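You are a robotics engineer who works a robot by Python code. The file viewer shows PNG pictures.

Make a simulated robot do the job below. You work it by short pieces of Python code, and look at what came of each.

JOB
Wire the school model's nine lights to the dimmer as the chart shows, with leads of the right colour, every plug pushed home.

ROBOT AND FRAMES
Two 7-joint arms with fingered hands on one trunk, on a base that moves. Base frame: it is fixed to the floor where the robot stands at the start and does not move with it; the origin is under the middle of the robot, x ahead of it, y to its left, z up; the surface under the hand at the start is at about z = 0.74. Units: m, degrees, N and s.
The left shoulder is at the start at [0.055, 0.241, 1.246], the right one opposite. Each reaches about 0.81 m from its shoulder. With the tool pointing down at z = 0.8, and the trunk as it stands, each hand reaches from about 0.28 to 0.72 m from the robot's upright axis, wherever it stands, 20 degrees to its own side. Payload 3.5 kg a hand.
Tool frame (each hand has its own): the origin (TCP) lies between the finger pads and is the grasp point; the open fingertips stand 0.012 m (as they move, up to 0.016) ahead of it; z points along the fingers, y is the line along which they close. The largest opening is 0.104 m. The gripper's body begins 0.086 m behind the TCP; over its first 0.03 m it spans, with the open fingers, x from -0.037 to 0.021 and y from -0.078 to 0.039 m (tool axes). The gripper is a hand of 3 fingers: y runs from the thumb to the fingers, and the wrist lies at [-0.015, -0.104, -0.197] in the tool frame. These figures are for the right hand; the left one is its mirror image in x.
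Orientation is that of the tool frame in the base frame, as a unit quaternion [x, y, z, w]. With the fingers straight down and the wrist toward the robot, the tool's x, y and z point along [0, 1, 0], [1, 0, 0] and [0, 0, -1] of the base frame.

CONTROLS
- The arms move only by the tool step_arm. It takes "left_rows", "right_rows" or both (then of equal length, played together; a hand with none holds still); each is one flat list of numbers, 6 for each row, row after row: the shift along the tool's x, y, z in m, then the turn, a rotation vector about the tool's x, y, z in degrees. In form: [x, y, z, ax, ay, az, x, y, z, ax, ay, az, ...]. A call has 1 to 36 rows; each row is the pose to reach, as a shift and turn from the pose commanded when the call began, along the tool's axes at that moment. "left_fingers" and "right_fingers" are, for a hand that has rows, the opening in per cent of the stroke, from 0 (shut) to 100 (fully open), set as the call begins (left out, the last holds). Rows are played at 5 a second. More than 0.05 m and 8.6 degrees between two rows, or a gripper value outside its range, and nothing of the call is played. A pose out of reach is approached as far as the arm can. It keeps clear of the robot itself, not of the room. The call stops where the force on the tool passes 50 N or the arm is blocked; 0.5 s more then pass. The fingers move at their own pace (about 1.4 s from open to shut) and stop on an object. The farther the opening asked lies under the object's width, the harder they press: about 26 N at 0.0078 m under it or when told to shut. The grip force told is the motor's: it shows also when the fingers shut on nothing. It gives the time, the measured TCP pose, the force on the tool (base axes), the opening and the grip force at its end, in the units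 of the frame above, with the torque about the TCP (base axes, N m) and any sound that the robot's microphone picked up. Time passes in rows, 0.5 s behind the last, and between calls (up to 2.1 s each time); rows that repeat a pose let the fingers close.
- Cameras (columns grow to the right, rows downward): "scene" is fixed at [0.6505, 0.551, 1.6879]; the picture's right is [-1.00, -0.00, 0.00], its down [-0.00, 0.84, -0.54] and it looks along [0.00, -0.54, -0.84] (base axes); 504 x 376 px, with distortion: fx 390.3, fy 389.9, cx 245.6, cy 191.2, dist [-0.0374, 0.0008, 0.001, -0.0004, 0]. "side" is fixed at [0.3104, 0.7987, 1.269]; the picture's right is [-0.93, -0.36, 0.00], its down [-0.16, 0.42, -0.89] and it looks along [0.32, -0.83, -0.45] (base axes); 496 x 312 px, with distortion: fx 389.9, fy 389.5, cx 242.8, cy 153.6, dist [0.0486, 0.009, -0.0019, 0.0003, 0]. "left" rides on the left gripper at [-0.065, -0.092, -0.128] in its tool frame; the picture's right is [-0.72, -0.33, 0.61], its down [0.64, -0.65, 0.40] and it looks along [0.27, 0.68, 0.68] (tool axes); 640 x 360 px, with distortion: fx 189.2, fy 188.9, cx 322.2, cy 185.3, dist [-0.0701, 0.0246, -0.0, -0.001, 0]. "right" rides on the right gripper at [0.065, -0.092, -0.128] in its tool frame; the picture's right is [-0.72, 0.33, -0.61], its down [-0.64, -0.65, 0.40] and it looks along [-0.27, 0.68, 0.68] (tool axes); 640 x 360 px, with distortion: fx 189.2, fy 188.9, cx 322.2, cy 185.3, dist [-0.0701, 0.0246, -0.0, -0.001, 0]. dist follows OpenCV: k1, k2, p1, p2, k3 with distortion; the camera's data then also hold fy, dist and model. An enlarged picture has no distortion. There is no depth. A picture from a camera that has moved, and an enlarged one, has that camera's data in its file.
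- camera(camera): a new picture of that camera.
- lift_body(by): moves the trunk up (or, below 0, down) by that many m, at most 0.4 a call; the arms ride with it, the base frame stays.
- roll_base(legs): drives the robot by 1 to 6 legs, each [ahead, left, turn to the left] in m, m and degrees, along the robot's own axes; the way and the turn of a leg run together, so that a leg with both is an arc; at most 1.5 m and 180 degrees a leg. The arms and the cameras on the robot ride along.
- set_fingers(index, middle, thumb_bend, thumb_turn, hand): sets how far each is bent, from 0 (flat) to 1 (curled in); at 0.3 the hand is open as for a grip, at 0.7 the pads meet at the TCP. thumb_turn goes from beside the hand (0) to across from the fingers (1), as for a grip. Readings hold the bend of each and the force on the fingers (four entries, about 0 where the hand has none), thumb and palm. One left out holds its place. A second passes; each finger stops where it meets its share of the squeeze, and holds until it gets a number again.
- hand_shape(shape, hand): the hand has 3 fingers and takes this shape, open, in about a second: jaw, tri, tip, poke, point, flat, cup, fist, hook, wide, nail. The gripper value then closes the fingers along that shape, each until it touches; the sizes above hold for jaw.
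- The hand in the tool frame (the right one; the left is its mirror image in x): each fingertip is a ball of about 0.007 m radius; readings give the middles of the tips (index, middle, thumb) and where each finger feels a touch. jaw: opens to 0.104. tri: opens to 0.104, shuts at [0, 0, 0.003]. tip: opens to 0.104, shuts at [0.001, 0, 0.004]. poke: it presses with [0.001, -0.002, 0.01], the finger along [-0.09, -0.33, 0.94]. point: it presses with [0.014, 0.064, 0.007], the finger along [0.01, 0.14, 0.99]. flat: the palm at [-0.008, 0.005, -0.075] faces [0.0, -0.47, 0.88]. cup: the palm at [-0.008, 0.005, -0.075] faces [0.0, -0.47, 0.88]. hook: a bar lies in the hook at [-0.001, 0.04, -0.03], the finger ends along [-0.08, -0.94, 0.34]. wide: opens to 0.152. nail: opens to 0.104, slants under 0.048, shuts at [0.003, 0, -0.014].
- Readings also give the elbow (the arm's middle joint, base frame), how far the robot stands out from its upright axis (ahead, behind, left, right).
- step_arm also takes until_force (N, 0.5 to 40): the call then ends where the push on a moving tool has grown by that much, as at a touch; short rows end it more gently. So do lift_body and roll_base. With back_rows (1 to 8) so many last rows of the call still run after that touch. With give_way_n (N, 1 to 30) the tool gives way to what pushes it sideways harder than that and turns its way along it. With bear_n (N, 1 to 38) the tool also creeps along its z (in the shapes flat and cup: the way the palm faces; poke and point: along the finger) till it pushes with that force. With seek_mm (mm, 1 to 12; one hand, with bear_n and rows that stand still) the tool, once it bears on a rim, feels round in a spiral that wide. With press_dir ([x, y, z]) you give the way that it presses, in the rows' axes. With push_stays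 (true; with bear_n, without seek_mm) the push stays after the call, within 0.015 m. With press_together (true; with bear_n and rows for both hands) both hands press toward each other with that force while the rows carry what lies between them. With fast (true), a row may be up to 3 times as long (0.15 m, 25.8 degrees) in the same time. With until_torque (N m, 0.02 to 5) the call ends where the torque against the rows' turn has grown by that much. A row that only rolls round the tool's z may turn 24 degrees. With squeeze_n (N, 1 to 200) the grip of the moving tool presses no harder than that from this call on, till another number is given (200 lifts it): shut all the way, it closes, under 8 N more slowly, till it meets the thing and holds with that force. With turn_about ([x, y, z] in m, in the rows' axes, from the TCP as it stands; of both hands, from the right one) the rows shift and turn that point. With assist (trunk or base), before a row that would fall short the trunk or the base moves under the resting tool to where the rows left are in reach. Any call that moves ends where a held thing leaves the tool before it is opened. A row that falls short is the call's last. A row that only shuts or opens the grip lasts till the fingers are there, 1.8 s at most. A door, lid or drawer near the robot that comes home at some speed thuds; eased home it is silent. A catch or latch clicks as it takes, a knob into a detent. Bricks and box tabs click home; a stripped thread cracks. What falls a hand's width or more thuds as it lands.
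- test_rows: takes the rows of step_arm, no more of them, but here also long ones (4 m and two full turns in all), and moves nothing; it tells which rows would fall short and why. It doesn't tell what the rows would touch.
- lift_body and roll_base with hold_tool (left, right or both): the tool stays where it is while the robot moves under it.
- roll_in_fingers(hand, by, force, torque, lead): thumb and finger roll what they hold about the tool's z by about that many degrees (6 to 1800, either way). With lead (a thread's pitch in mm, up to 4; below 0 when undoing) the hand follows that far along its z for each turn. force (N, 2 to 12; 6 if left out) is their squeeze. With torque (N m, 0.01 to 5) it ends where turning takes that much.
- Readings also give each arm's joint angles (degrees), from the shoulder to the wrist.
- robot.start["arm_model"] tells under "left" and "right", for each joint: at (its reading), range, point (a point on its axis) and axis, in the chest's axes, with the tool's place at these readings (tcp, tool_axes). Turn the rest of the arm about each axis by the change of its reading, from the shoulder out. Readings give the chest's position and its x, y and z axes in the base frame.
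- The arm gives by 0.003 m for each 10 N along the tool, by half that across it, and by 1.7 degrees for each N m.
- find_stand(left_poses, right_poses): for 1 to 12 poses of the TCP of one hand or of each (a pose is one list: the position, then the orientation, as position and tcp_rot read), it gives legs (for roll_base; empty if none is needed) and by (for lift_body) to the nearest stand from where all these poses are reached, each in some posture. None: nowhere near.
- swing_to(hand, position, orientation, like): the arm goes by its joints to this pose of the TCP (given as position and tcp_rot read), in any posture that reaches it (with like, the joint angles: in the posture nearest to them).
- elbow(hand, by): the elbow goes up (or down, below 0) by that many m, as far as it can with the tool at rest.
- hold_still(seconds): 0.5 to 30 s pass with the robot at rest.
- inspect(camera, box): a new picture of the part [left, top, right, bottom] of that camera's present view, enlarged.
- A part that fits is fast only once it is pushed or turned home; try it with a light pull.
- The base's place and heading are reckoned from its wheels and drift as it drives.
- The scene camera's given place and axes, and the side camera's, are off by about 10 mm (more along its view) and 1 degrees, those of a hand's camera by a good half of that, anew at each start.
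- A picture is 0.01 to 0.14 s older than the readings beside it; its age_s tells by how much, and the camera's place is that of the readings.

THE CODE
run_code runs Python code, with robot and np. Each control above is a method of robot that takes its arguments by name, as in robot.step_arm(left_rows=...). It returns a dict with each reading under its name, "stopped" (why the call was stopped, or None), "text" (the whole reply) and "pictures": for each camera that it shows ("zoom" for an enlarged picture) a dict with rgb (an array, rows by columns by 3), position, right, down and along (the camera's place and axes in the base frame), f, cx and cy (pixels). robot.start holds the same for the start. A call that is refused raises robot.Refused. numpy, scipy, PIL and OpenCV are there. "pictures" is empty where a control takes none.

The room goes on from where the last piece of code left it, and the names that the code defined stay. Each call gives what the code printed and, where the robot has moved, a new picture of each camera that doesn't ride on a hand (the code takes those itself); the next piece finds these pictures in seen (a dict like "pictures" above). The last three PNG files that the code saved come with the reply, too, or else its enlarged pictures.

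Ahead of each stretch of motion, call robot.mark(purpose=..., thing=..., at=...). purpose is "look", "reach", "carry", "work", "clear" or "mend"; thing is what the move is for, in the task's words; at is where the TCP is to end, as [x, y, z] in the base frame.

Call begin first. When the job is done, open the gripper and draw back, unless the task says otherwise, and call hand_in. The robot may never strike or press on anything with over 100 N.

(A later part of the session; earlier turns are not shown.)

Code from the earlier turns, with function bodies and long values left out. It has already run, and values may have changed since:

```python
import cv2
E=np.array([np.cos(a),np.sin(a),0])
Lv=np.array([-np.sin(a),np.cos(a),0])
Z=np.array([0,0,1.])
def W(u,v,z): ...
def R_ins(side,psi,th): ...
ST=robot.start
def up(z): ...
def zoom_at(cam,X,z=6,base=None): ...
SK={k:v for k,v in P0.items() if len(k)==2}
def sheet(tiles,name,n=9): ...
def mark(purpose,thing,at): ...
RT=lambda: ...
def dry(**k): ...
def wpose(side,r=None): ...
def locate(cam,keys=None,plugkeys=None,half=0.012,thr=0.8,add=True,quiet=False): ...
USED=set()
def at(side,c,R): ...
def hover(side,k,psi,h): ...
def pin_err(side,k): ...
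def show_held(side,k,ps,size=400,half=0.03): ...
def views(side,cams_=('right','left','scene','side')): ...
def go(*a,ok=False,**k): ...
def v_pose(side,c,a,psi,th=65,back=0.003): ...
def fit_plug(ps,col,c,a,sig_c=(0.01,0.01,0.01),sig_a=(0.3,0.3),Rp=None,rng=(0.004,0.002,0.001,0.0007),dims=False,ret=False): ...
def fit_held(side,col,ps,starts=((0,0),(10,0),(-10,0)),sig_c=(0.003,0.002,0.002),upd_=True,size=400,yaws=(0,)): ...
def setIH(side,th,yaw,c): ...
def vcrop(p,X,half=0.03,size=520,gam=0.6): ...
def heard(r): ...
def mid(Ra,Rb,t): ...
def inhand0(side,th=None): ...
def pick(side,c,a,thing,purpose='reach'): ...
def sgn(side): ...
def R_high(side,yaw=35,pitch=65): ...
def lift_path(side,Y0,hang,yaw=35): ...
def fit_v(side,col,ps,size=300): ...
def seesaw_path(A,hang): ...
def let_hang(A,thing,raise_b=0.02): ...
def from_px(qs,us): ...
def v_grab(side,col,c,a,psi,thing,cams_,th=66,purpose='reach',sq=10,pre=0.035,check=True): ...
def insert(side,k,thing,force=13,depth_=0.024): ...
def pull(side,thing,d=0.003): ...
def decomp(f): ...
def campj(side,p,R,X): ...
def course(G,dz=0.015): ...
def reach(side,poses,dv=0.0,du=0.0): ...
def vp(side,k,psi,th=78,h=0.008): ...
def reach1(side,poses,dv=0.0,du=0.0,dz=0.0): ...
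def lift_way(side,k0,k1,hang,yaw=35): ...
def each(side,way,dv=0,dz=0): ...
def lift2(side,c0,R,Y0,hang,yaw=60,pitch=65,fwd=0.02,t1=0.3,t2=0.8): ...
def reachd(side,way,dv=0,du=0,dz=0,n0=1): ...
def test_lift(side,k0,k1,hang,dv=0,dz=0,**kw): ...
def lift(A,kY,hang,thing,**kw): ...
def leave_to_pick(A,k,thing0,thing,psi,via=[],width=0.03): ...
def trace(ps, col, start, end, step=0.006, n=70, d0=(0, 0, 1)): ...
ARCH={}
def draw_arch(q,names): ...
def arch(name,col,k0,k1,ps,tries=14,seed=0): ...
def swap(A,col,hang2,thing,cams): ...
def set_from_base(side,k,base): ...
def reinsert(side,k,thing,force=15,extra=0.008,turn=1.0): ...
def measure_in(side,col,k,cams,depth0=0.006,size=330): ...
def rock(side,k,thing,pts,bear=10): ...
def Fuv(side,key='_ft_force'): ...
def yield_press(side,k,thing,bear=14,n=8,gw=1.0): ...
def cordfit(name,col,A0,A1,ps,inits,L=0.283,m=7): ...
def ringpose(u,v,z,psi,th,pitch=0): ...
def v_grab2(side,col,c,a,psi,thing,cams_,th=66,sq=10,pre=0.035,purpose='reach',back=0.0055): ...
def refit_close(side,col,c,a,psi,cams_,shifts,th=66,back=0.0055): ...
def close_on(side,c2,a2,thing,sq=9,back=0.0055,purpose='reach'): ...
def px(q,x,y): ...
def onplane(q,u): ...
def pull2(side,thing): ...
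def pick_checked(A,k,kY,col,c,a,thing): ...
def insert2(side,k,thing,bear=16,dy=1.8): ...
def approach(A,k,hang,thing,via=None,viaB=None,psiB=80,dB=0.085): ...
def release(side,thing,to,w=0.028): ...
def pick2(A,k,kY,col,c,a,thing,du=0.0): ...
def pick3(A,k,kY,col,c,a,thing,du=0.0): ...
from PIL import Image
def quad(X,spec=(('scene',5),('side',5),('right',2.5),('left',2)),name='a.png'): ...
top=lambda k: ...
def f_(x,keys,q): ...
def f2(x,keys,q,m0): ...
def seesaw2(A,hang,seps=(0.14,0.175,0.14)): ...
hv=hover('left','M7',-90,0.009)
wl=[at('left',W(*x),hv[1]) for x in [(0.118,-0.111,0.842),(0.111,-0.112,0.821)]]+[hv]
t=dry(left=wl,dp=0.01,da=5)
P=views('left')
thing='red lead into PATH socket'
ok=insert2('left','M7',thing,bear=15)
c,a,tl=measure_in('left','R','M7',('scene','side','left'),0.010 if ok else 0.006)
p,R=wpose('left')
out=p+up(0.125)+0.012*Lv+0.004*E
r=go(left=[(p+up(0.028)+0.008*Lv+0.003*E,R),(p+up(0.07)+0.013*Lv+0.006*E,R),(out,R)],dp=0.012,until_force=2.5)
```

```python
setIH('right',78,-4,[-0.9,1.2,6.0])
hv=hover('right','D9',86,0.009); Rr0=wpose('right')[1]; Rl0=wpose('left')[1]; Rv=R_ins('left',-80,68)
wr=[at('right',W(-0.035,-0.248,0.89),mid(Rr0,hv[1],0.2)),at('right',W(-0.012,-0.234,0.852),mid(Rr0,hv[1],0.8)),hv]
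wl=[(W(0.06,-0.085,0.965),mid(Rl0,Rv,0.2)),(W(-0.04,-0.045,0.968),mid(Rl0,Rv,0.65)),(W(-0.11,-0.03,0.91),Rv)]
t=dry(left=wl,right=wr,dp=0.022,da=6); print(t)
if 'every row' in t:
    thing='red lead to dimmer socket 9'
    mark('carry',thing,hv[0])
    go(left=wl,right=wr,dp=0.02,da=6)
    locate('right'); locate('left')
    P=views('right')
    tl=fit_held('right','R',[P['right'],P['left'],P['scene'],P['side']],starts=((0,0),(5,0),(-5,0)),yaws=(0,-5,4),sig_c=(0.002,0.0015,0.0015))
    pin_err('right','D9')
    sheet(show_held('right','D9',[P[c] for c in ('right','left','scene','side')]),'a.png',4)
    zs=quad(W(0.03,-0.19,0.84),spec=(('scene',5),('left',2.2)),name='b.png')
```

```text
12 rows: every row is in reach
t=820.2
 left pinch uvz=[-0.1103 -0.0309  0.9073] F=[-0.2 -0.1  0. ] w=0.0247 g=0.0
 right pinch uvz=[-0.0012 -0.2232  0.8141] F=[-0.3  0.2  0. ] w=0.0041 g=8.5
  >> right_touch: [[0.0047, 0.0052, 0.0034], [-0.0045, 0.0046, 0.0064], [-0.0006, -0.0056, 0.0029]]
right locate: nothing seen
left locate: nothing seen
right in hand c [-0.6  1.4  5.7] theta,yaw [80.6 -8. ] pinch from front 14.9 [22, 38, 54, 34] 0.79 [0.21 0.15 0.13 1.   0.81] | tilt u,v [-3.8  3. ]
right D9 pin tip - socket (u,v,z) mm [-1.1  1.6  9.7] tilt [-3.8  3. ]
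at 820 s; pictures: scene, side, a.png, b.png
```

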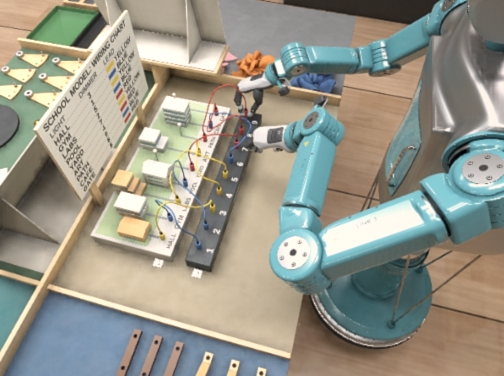

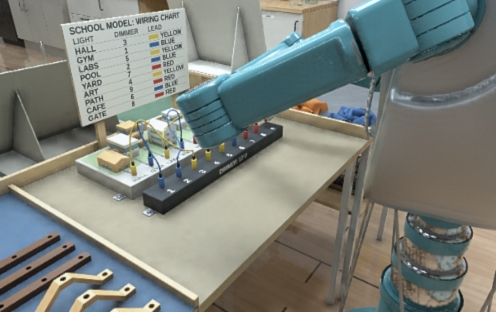

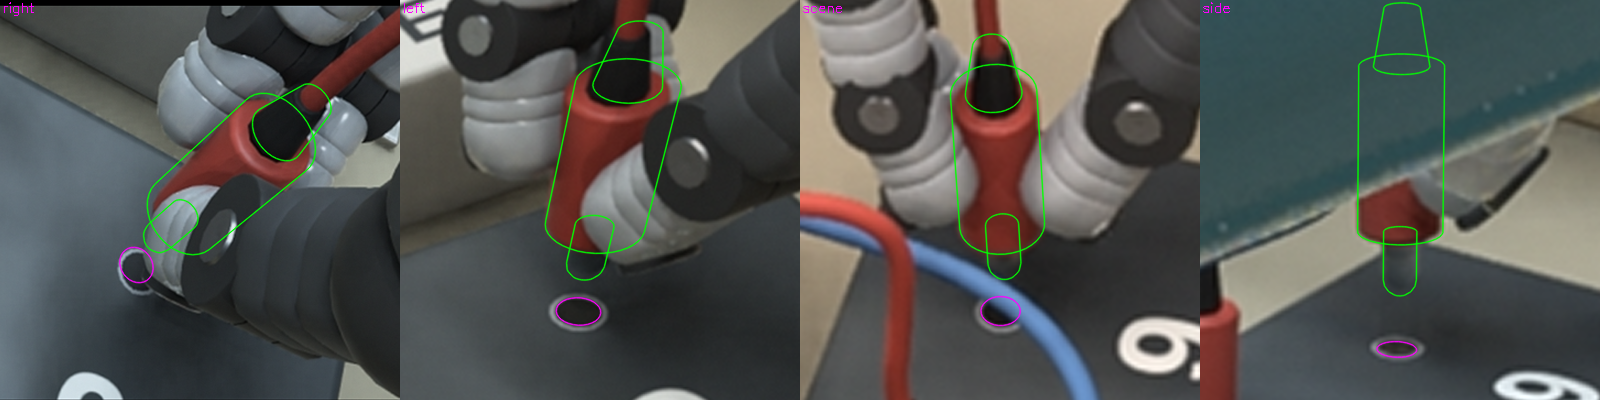

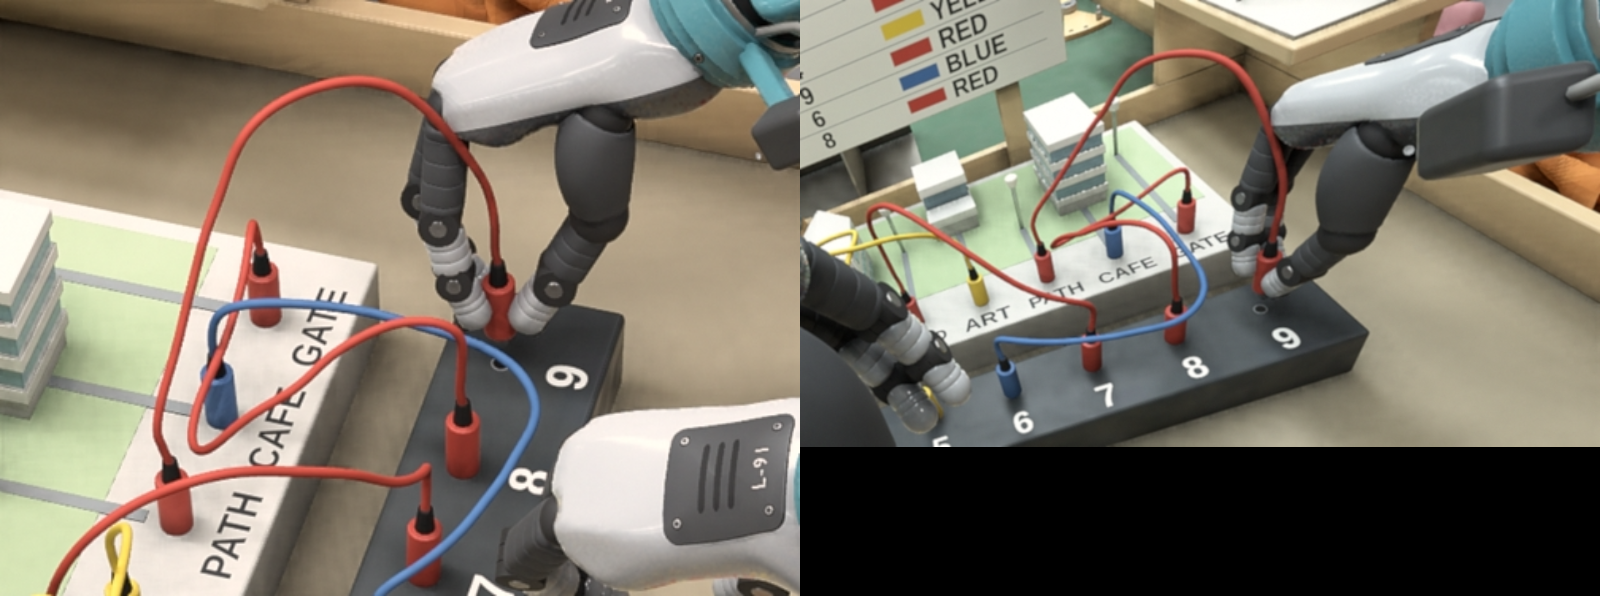

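```python
thing='red lead into dimmer socket 9'
ok=insert2('right','D9',thing,bear=16)
print(ok,ST['right_touch'])
c,a,tl=measure_in('right','R','D9',('scene','left','side'),0.010 if ok else 0.006)
sheet(tl,'a.png',3)
zs=quad(W(0.03,-0.21,0.84),spec=(('scene',5),('left',2.2)),name='b.png')
```

```text
D9 depth by reading 5.1 mm F [-0.8 -0.  -0.5] [4.1, 5.0, 0.0, 0.0, 9.3, 0.0] [] stopped in row 8 (right hand): the force on the tool changed
D9 sank 8.2 F [-2.3 -2.7 12.4] [4.9, 9.3, 0.0, 0.0, 12.0, 0.1] ['heard: snap'] None
pull [ 0.6 -2.   0.1] []
pull [ 1.7 -2.2 -2.9] []
True [[0.0067, 0.0047, 0.0031], [-0.0053, 0.0051, 0.0077], [0.0012, -0.0049, 0.003]]
right locate: nothing seen
D9 centre [-0.5  0.4 12.7] axis [ 0.007 -0.034 -0.999] [44, 50, 64] 0.73 [0.17 0.17 0.21 0.82 0.69]
right D9 pin tip - socket (u,v,z) mm [  0.2  -0.3 -10.2] tilt [ 1.2 -1.8]
[-0.4  2.6  3.4] [79.  -6.4]
tips [array([ 4.5,  9.8, 14.8]), array([ 5.1, -8.8, 11.7]), array([-13.3,   1.8,  11.5])]
at 826 s; pictures: scene, side, a.png, b.png
```

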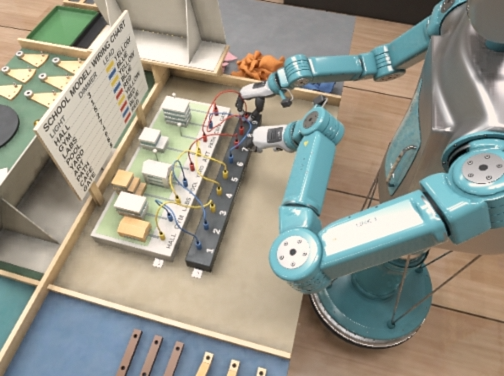

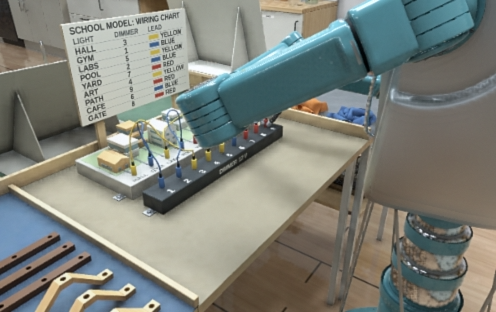

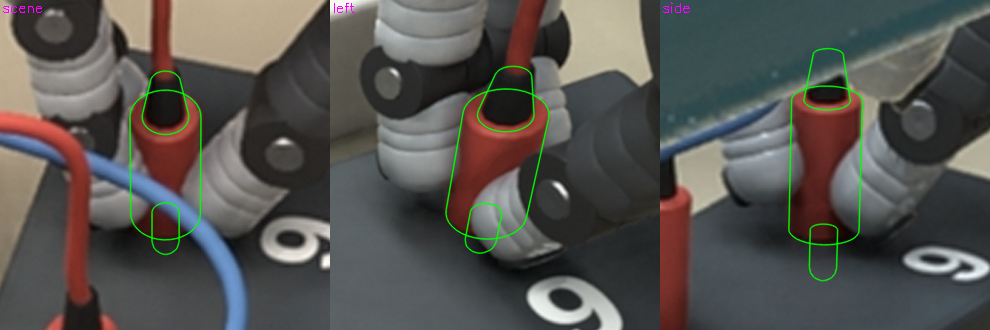

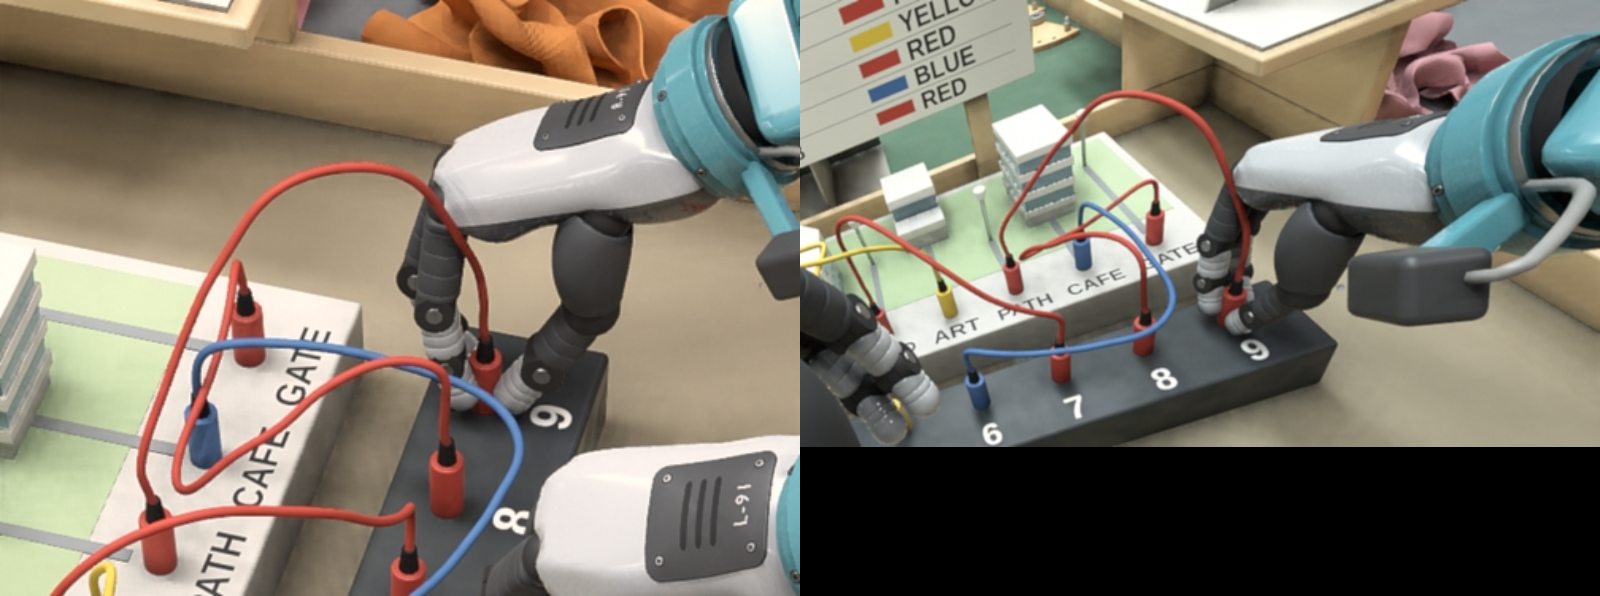

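```python
USED.add('D9')
p,R=wpose('right'); fin=W(-0.15,-0.30,0.93)
release('right','red lead in dimmer socket 9',fin,w=0.026)
r=go(right=[(p+up(0.012)-0.025*Lv,R),(p+up(0.025)-0.06*Lv-0.008*E,R)],dp=0.012,until_force=2.5)
print(r['stopped'],heard(r))
if r['stopped'] is None:
    Rl0=wpose('left')[1]; Rr0=wpose('right')[1]; RlF=R_ins('left',-75,66); RrF=R_ins('right',75,66)
    wr=[(W(-0.07,-0.305,0.86),mid(Rr0,RrF,0.5)),(fin,RrF)]
    wl=[(W(-0.15,0.08,0.94),mid(Rl0,RlF,0.5)),(W(-0.16,0.24,0.96),RlF)]
    t=dry(left=wl,right=wr,dp=0.028,da=6); print(t)
    if 'every row' in t:
        mark('clear','the wired model',fin)
        go(left=wl,right=wr,dp=0.028,da=6,lf=100,rf=100)
zs=quad(W(0.05,0.0,0.83),spec=(('scene',2.2),('side',2.2),('right',1.0),('left',1.0)),name='a.png')
```

```text
t=829.5
 left pinch uvz=[-0.1103 -0.0309  0.9073] F=[-0.1 -0.2  0. ] w=0.0247 g=0.1
 right pinch uvz=[-0.0109 -0.2832  0.8174] F=[ 0.7 -0.3  0.6] w=0.0266 g=0.0
None []
11 rows: left hand would fall short: row 5, 6, 7, 8, 9, 10, 11 (row 5: joint 4 at its end (1 is at the shoulder); short by 0.01 m and 0.0 degrees; another posture of the arm reaches the last pose; )
at 829 s; pictures: scene, side, a.png
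```

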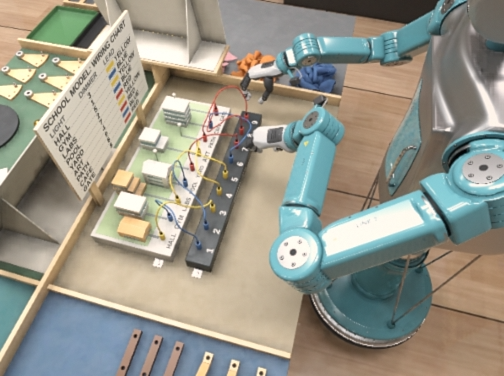

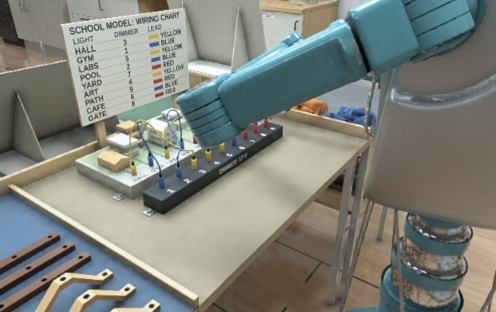

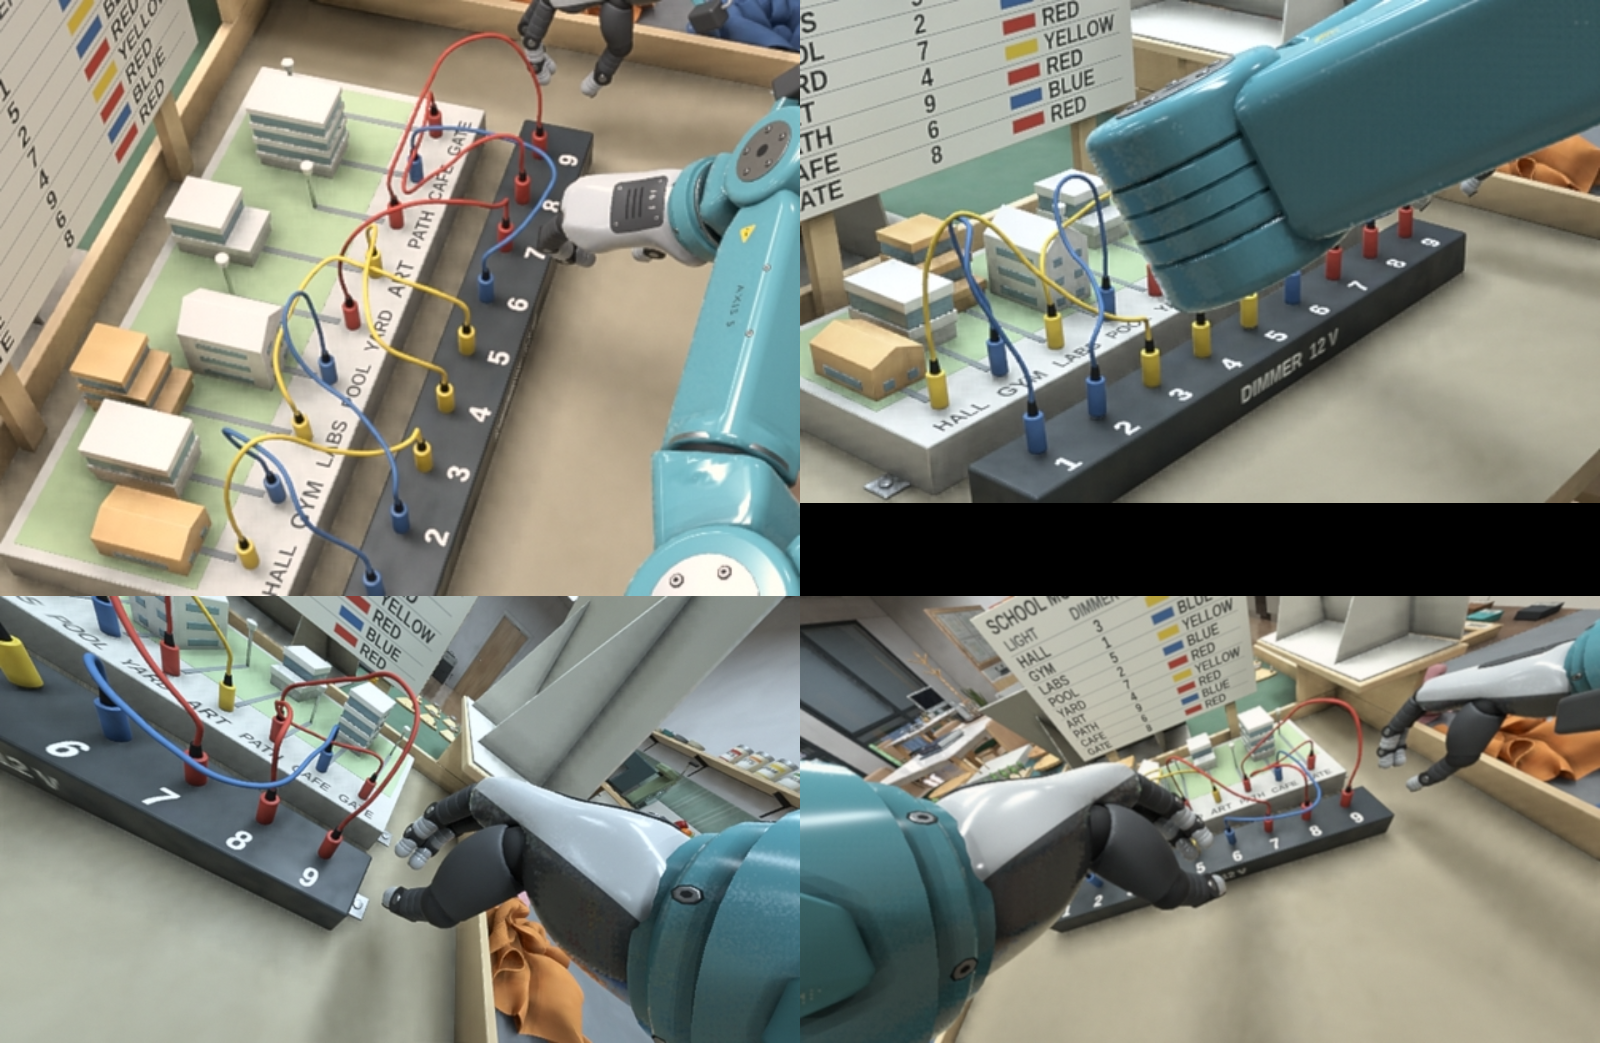

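```python
done=False
for lf_,ps_,th_ in (((-0.15,0.16,0.88),-70,60),((-0.14,0.14,0.87),-70,60),((-0.14,0.06,0.88),-75,62),((-0.14,0.0,0.90),-75,62)):
    RlF=R_ins('left',ps_,th_); pl=wpose('left')[0]
    wl=[(0.5*pl+0.5*W(*lf_)-0.005*E,mid(Rl0,RlF,0.5)),(W(*lf_),RlF)]
    t=dry(left=wl,right=wr,dp=0.028,da=6); print(lf_,t)
    if 'every row' in t:
        mark('clear','the wired model',fin)
        go(left=wl,right=wr,dp=0.028,da=6,lf=100,rf=100); done=True; break
zs=quad(W(0.05,0.0,0.83),spec=(('scene',2.0),('side',2.2),('right',1.0),('left',1.0)),name='a.png')
```

```text
(-0.15, 0.16, 0.88) 8 rows: every row is in reach
t=831.5
 left pinch uvz=[-0.149   0.1589  0.8773] F=[-0.5  0.5 -0.5] w=0.1024 g=0.2
 right pinch uvz=[-0.1503 -0.2994  0.9274] F=[-0.1 -0.8 -0.5] w=0.0970 g=0.1
at 836 s; pictures: scene, side, a.png
```

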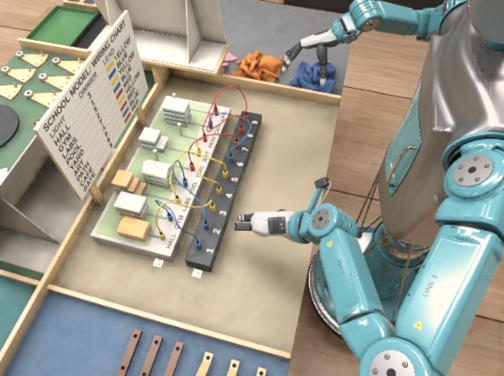

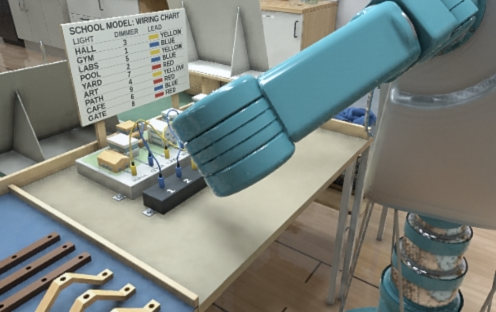

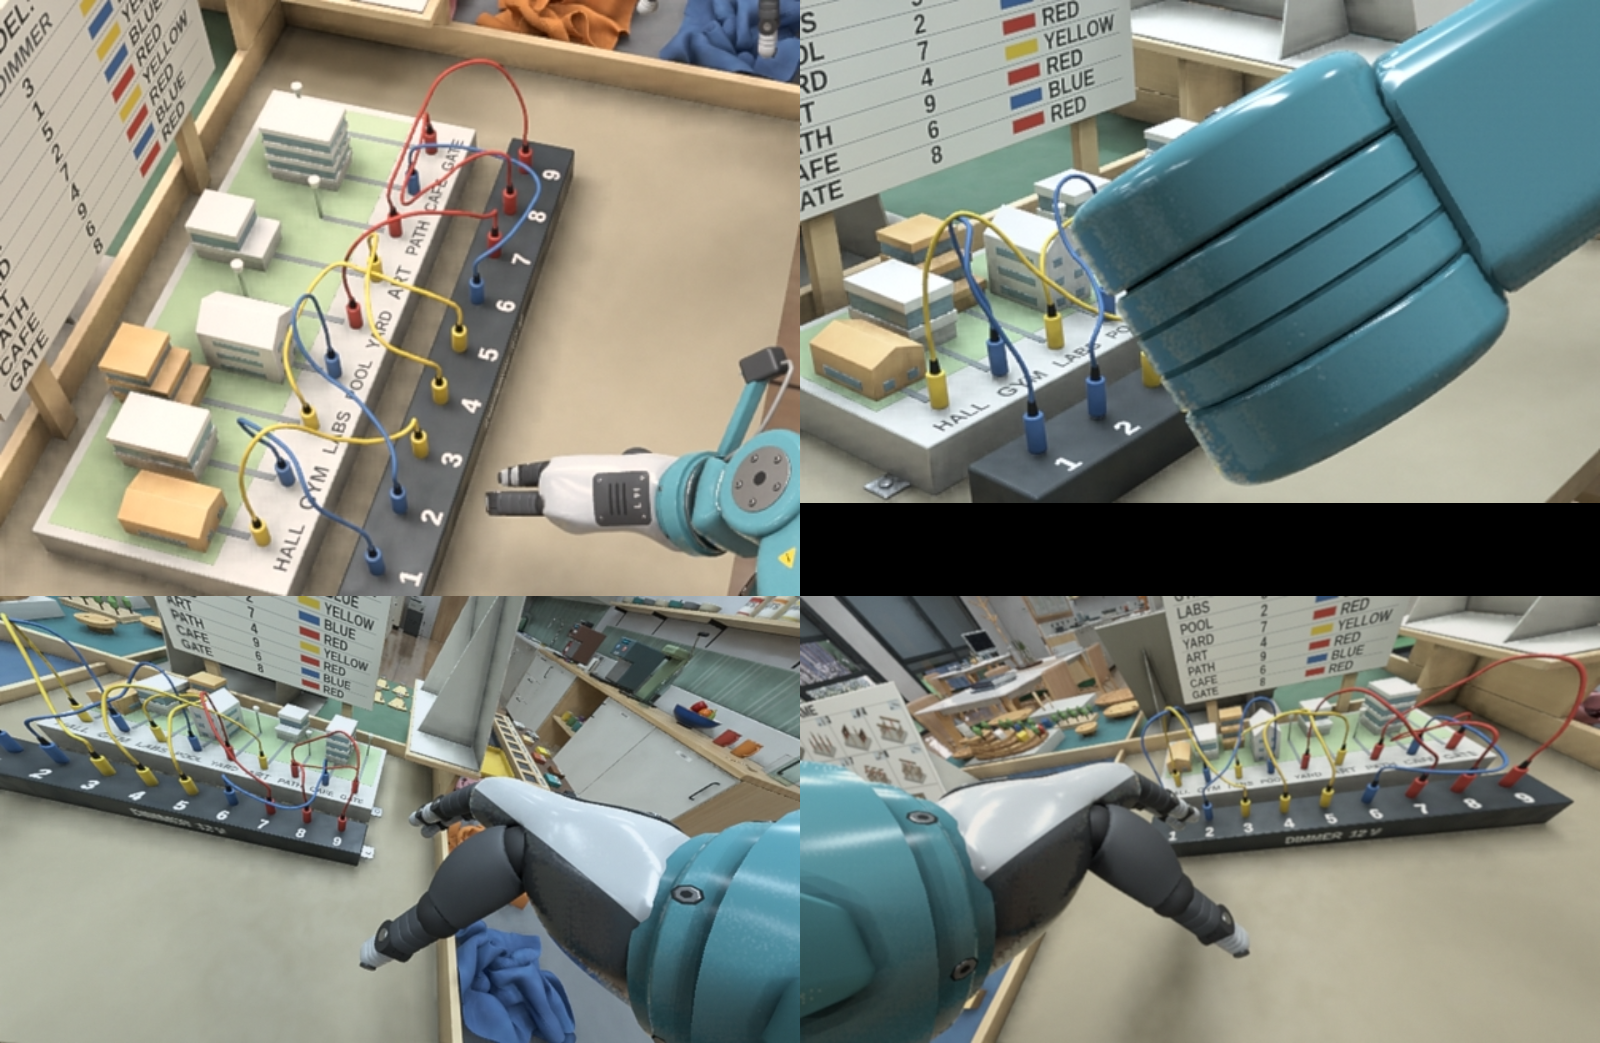

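```python
COL={'M1':'Y','D3':'Y','M2':'B','D1':'B','M3':'Y','D5':'Y','M4':'B','D2':'B','M5':'R','D7':'R','M6':'Y','D4':'Y','M7':'R','D9':'R','M8':'B','D6':'B','M9':'R','D8':'R'}
rows={}
for k in [a+str(i) for a in 'MD' for i in range(1,10)]:
    c=SK[k]+up(0.0126); i=int(k[1]); cams=('scene','left','right')
    ps=[zoom_at(cm,[c],6) for cm in cams]
    try:
        c2,a2,info=fit_plug(ps[:1],COL[k],c,-Z,sig_c=(0.0003,0.0003,0.003),sig_a=(0.02,0.02),Rp=RT(),rng=(0.003,0.0015,0.001,0.0006))
        print(k,COL[k],'centre above socket %.1f mm'%((c2-SK[k])[2]*1e3),info['n'])
    except Exception as e: print(k,'nofit',e)
    for cm,q in zip(cams,ps):
        im=vcrop(q,c,half=0.026,size=176,gam=0.8)['rgb'].copy(); cv2.putText(im,k,(3,14),0,0.5,(255,0,255),1)
        rows.setdefault((k[0],cm),[]).append(im)
Image.fromarray(np.vstack([np.hstack(rows[(a,cm)]) for a in 'MD' for cm in ('scene','left','right')])).save('a.png')
z=robot.inspect(camera='side',box=[55,10,200,130]); Image.fromarray(z['pictures']['zoom']['rgb']).save('b.png')
```

```text
M1 Y centre above socket 13.7 mm [75]
M2 B centre above socket 15.2 mm [77]
M3 Y centre above socket 11.8 mm [65]
M4 B centre above socket 13.8 mm [67]
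M5 R centre above socket 13.9 mm [83]
M6 Y centre above socket 12.9 mm [67]
M7 R centre above socket 12.9 mm [73]
M8 B centre above socket 12.9 mm [65]
M9 R centre above socket 12.8 mm [62]
D1 B centre above socket 13.5 mm [75]
D2 B centre above socket 15.7 mm [73]
D3 Y centre above socket 13.0 mm [75]
D4 Y centre above socket 12.5 mm [81]
D5 Y centre above socket 14.5 mm [78]
D6 B centre above socket 12.8 mm [81]
D7 R centre above socket 13.2 mm [68]
D8 R centre above socket 12.6 mm [85]
D9 R centre above socket 12.3 mm [71]
at 903 s; pictures: a.png, b.png
```

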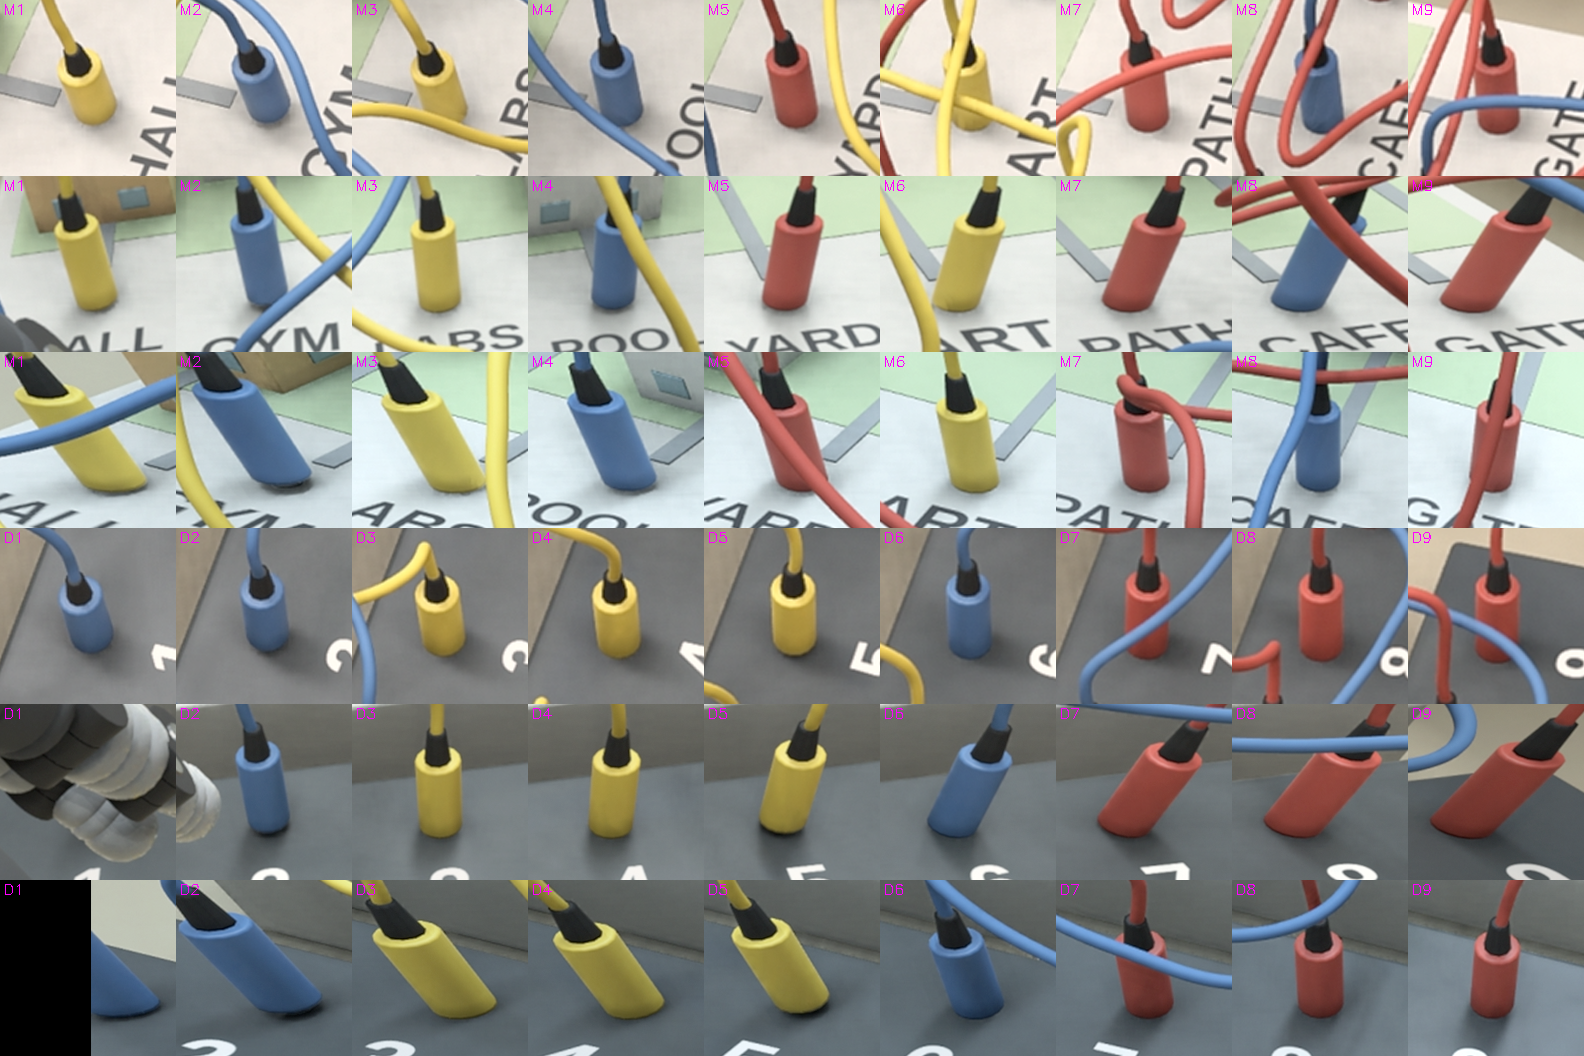

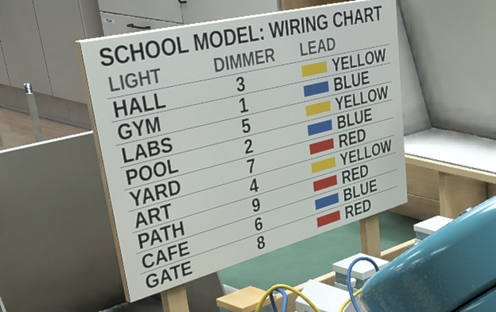

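```python
PV={}
for k in [a+str(i) for a in 'MD' for i in range(1,10)]:
    c=SK[k]+up(0.0126); PV[k]={cm:zoom_at(cm,[c],6) for cm in ('left','right','side')}
    out=[]
    for cm,q in PV[k].items():
        try:
            c2,a2,info=fit_plug([q],COL[k],c,-Z,sig_c=(0.0004,0.0004,0.003),sig_a=(0.03,0.03),Rp=RT(),rng=(0.003,0.0015,0.001,0.0006))
            out.append('%s %.1f (%d)'%(cm,(c2-SK[k])[2]*1e3,info['n'][0]))
        except Exception as e: out.append(cm+' --')
    print(k,' | '.join(out))
ks=['M1','M2','M3','M4','M5','D1','D2','D3','D5','D7']
def crop_(k,cm):
    im=vcrop(PV[k][cm],SK[k]+up(0.006),half=0.018,size=316,gam=0.7)['rgb'].copy(); cv2.putText(im,k+' '+cm,(3,16),0,0.6,(255,0,255),1); return im
Image.fromarray(np.vstack([np.hstack([crop_(k,cm) for k in kk]) for kk in (ks[:5],ks[5:]) for cm in ('left','right')])).save('a.png')
Image.fromarray(np.hstack([crop_(k,'side') for k in ('M1','M2','M3','D1','D2')])).save('b.png')
```

```text
M1 left 12.9 (80) | right 13.1 (95) | side 13.1 (92)
M2 left 15.7 (84) | right 15.3 (130) | side 15.7 (89)
M3 left 12.6 (93) | right 12.0 (112) | side 12.5 (98)
M4 left 13.8 (75) | right 12.5 (103) | side 13.6 (47)
M5 left 13.4 (102) | right 12.0 (93) | side 12.6 (0)
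M6 left 13.0 (104) | right 11.0 (99) | side 12.6 (0)
M7 left 13.1 (111) | right 11.0 (89) | side 12.6 (0)
M8 left 13.3 (96) | right 10.9 (80) | side 11.9 (9)
M9 left 13.1 (125) | right 10.2 (88) | side 12.6 (0)
D1 left 12.6 (0) | right 12.6 (63) | side 14.0 (92)
D2 left 14.7 (88) | right 14.7 (134) | side 15.7 (96)
D3 left 12.8 (87) | right 12.2 (123) | side 13.4 (58)
D4 left 12.5 (91) | right 11.9 (117) | side 12.6 (0)
D5 left 14.5 (96) | right 14.1 (108) | side 12.6 (0)
D6 left 12.8 (104) | right 10.6 (98) | side 12.6 (0)
D7 left 13.2 (114) | right 10.1 (76) | side 12.6 (0)
D8 left 13.1 (110) | right 10.2 (90) | side 12.6 (0)
D9 left 12.7 (129) | right 9.5 (86) | side 12.6 (0)
at 976 s; pictures: a.png, b.png
```

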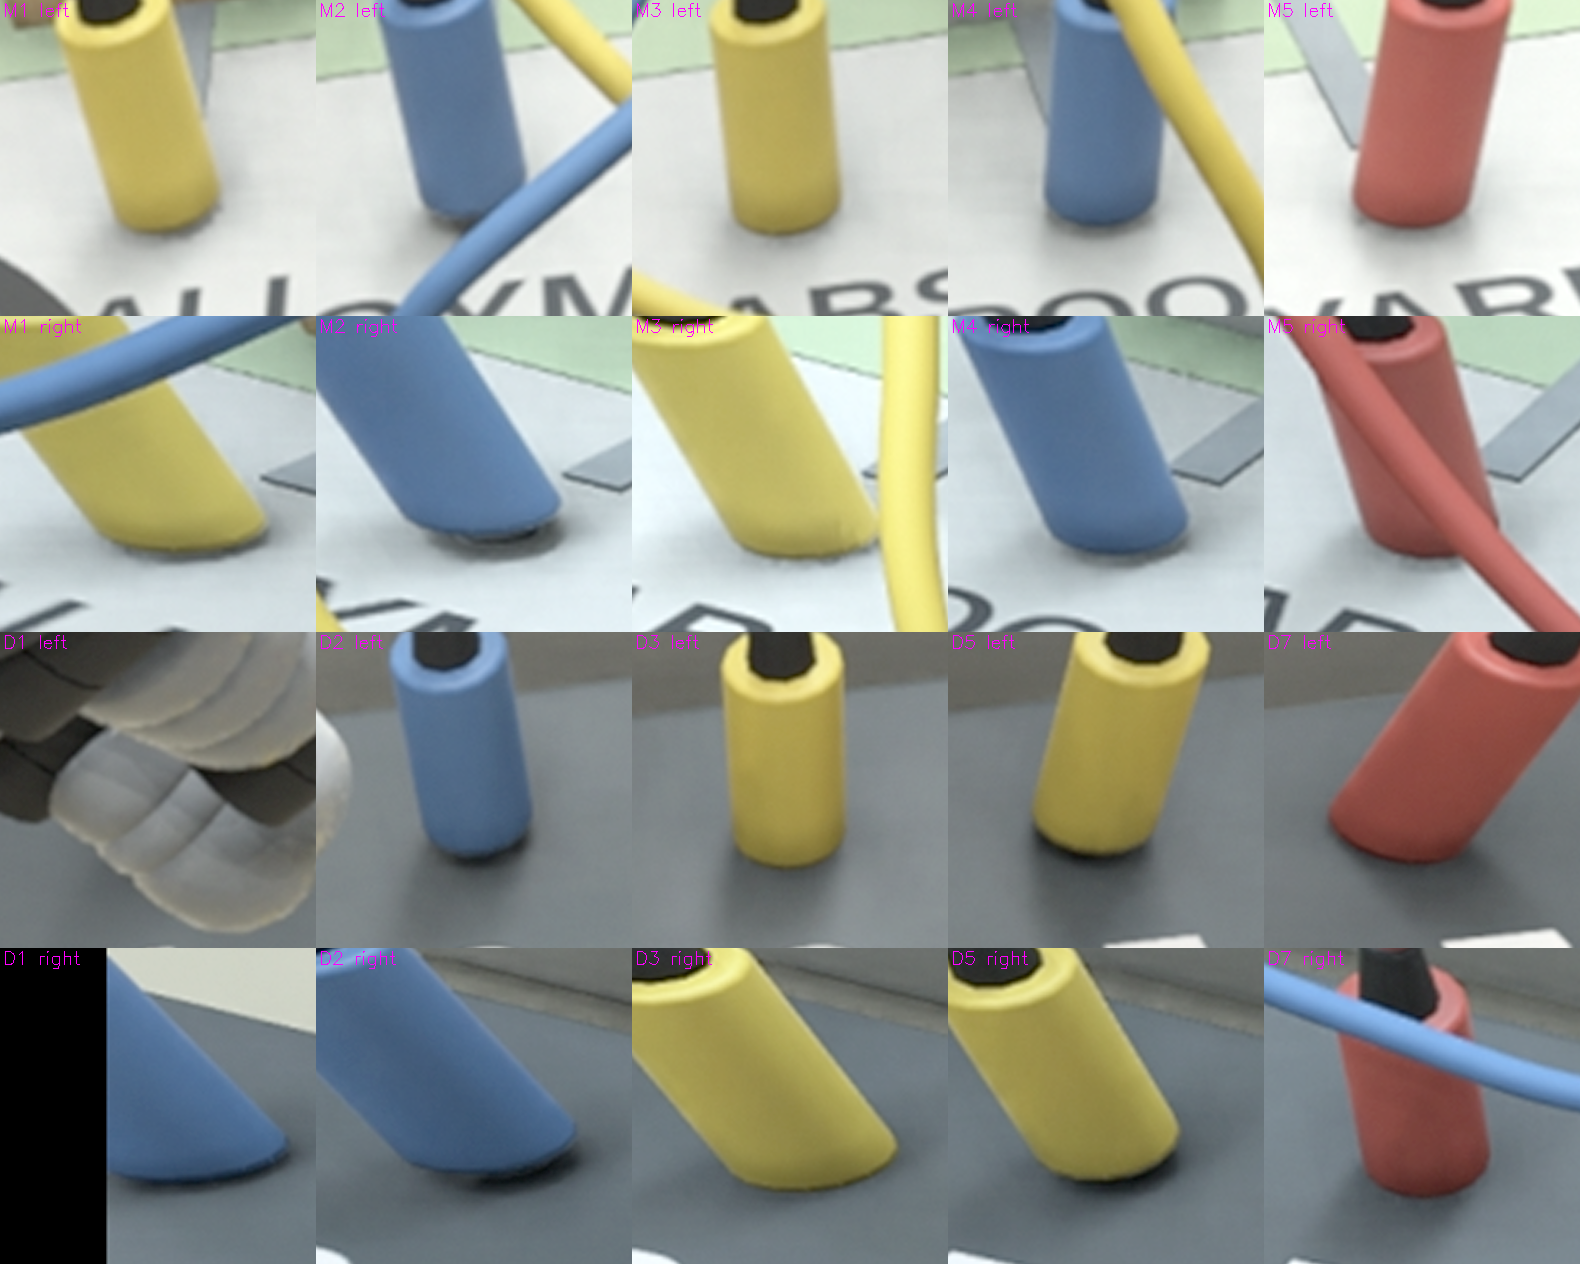

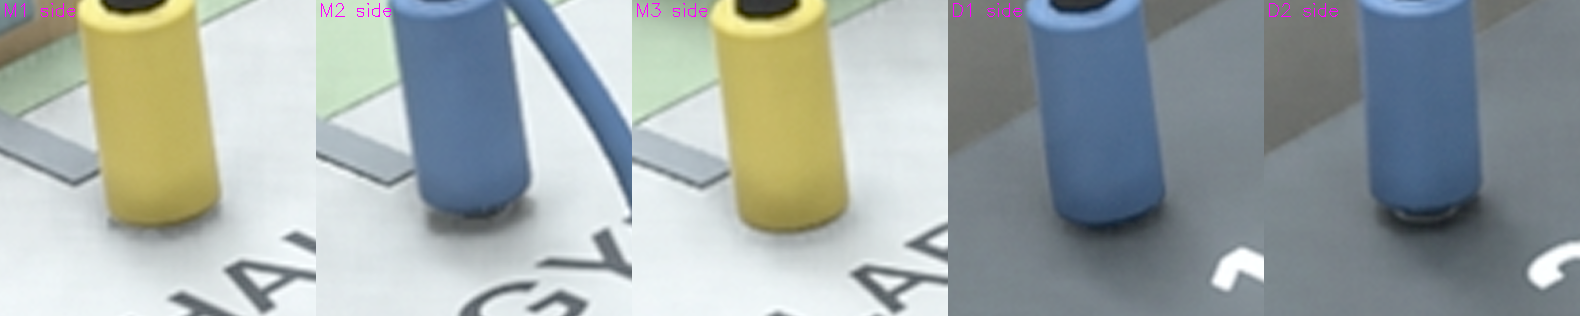

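```python
X=W(0.05,0.13,0.85)
zs={cm:zoom_at(cm,[X],m) for cm,m in (('scene',3.3),('side',3.6),('right',3),('left',2.2))}
pp=[zs[c] for c in ('scene','side','right','left')]
ends={'Ya':('D3','M1','Y'),'Ba':('D1','M2','B'),'Bc':('D2','M4','B'),'Yc':('D5','M3','Y'),'Yb':('D4','M6','Y')}
for n,(k0,k1,col) in ends.items():
    old=ARCH[n]
    if np.linalg.norm(old[0]-top(k0))>0.02: old=old[::-1]
    cordfit(n,col,top(k0),top(k1),[zs[c] for c in (('scene','side','right','left') if n in('Ya','Ba','Bc') else ('scene','right','left'))],[list(old[6:-5:6])])
ims=[cv2.resize(draw_arch(q,list(ends)),(800,480)) for q in pp]
Image.fromarray(np.vstack([np.hstack(ims[:2]),np.hstack(ims[2:])])).save('a.png')
for side,k,psis in (('left','D2',(-85,-70)),('left','M2',(-90,-70,-110)),('right','M2',(90,70,50)),('right','D5',(85,70)),('left','D5',(-85,))):
    for psi in psis:
        g=v_pose(side,SK[k]+up(0.015),-Z,psi,76,0.005)
        print(side,k,psi,reachd(side,[(g[0]+up(0.10),g[1]),(g[0]+up(0.03),g[1]),(g[0]-up(0.008),g[1])]))
```

```text
Ya cost 149 len 0.279 [(0.005, 0.126, 0.831), (0.015, 0.145, 0.847), (0.031, 0.161, 0.861), (0.046, 0.172, 0.88), (0.058, 0.183, 0.903), (0.075, 0.197, 0.919), (0.089, 0.212, 0.908), (0.097, 0.221, 0.879), (0.099, 0.223, 0.848), (0.097, 0.224, 0.815)]
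Ba cost 145 len 0.288 [(0.007, 0.224, 0.841), (0.016, 0.231, 0.866), (0.026, 0.237, 0.892), (0.038, 0.232, 0.914), (0.057, 0.213, 0.92), (0.083, 0.197, 0.916), (0.104, 0.188, 0.901), (0.111, 0.18, 0.876), (0.104, 0.172, 0.846), (0.097, 0.168, 0.815)]
Bc cost 122 len 0.290 [(-0.0, 0.166, 0.836), (0.012, 0.145, 0.848), (0.037, 0.124, 0.854), (0.067, 0.113, 0.861), (0.09, 0.105, 0.877), (0.102, 0.092, 0.899), (0.105, 0.071, 0.902), (0.102, 0.055, 0.881), (0.098, 0.054, 0.846), (0.097, 0.056, 0.815)]
Yc cost 164 len 0.303 [(-0.0, 0.003, 0.84), (0.017, 0.011, 0.863), (0.044, 0.018, 0.878), (0.072, 0.013, 0.879), (0.095, 0.0, 0.867), (0.106, 0.016, 0.872), (0.115, 0.043, 0.869), (0.118, 0.075, 0.858), (0.109, 0.107, 0.847), (0.097, 0.112, 0.815)]
Yb cost 59 len 0.284 [(-0.001, 0.065, 0.841), (0.015, 0.079, 0.868), (0.036, 0.079, 0.888), (0.054, 0.059, 0.895), (0.062, 0.03, 0.89), (0.068, 0.006, 0.884), (0.074, -0.018, 0.876), (0.084, -0.039, 0.862), (0.095, -0.051, 0.841), (0.097, -0.056, 0.815)]
left D2 -85 ok
left D2 -70 ok
left M2 -90 ok
left M2 -70 ok
left M2 -110 ok
right M2 90 x-1/3 joint 2 at its 8
right M2 70 x-1/3 joint 2 at its 25
right M2 50 x-2/3 joint 2 at its 6
right D5 85 ok
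right D5 70 ok
left D5 -85 ok
at 988 s; pictures: scene, side, a.png
```

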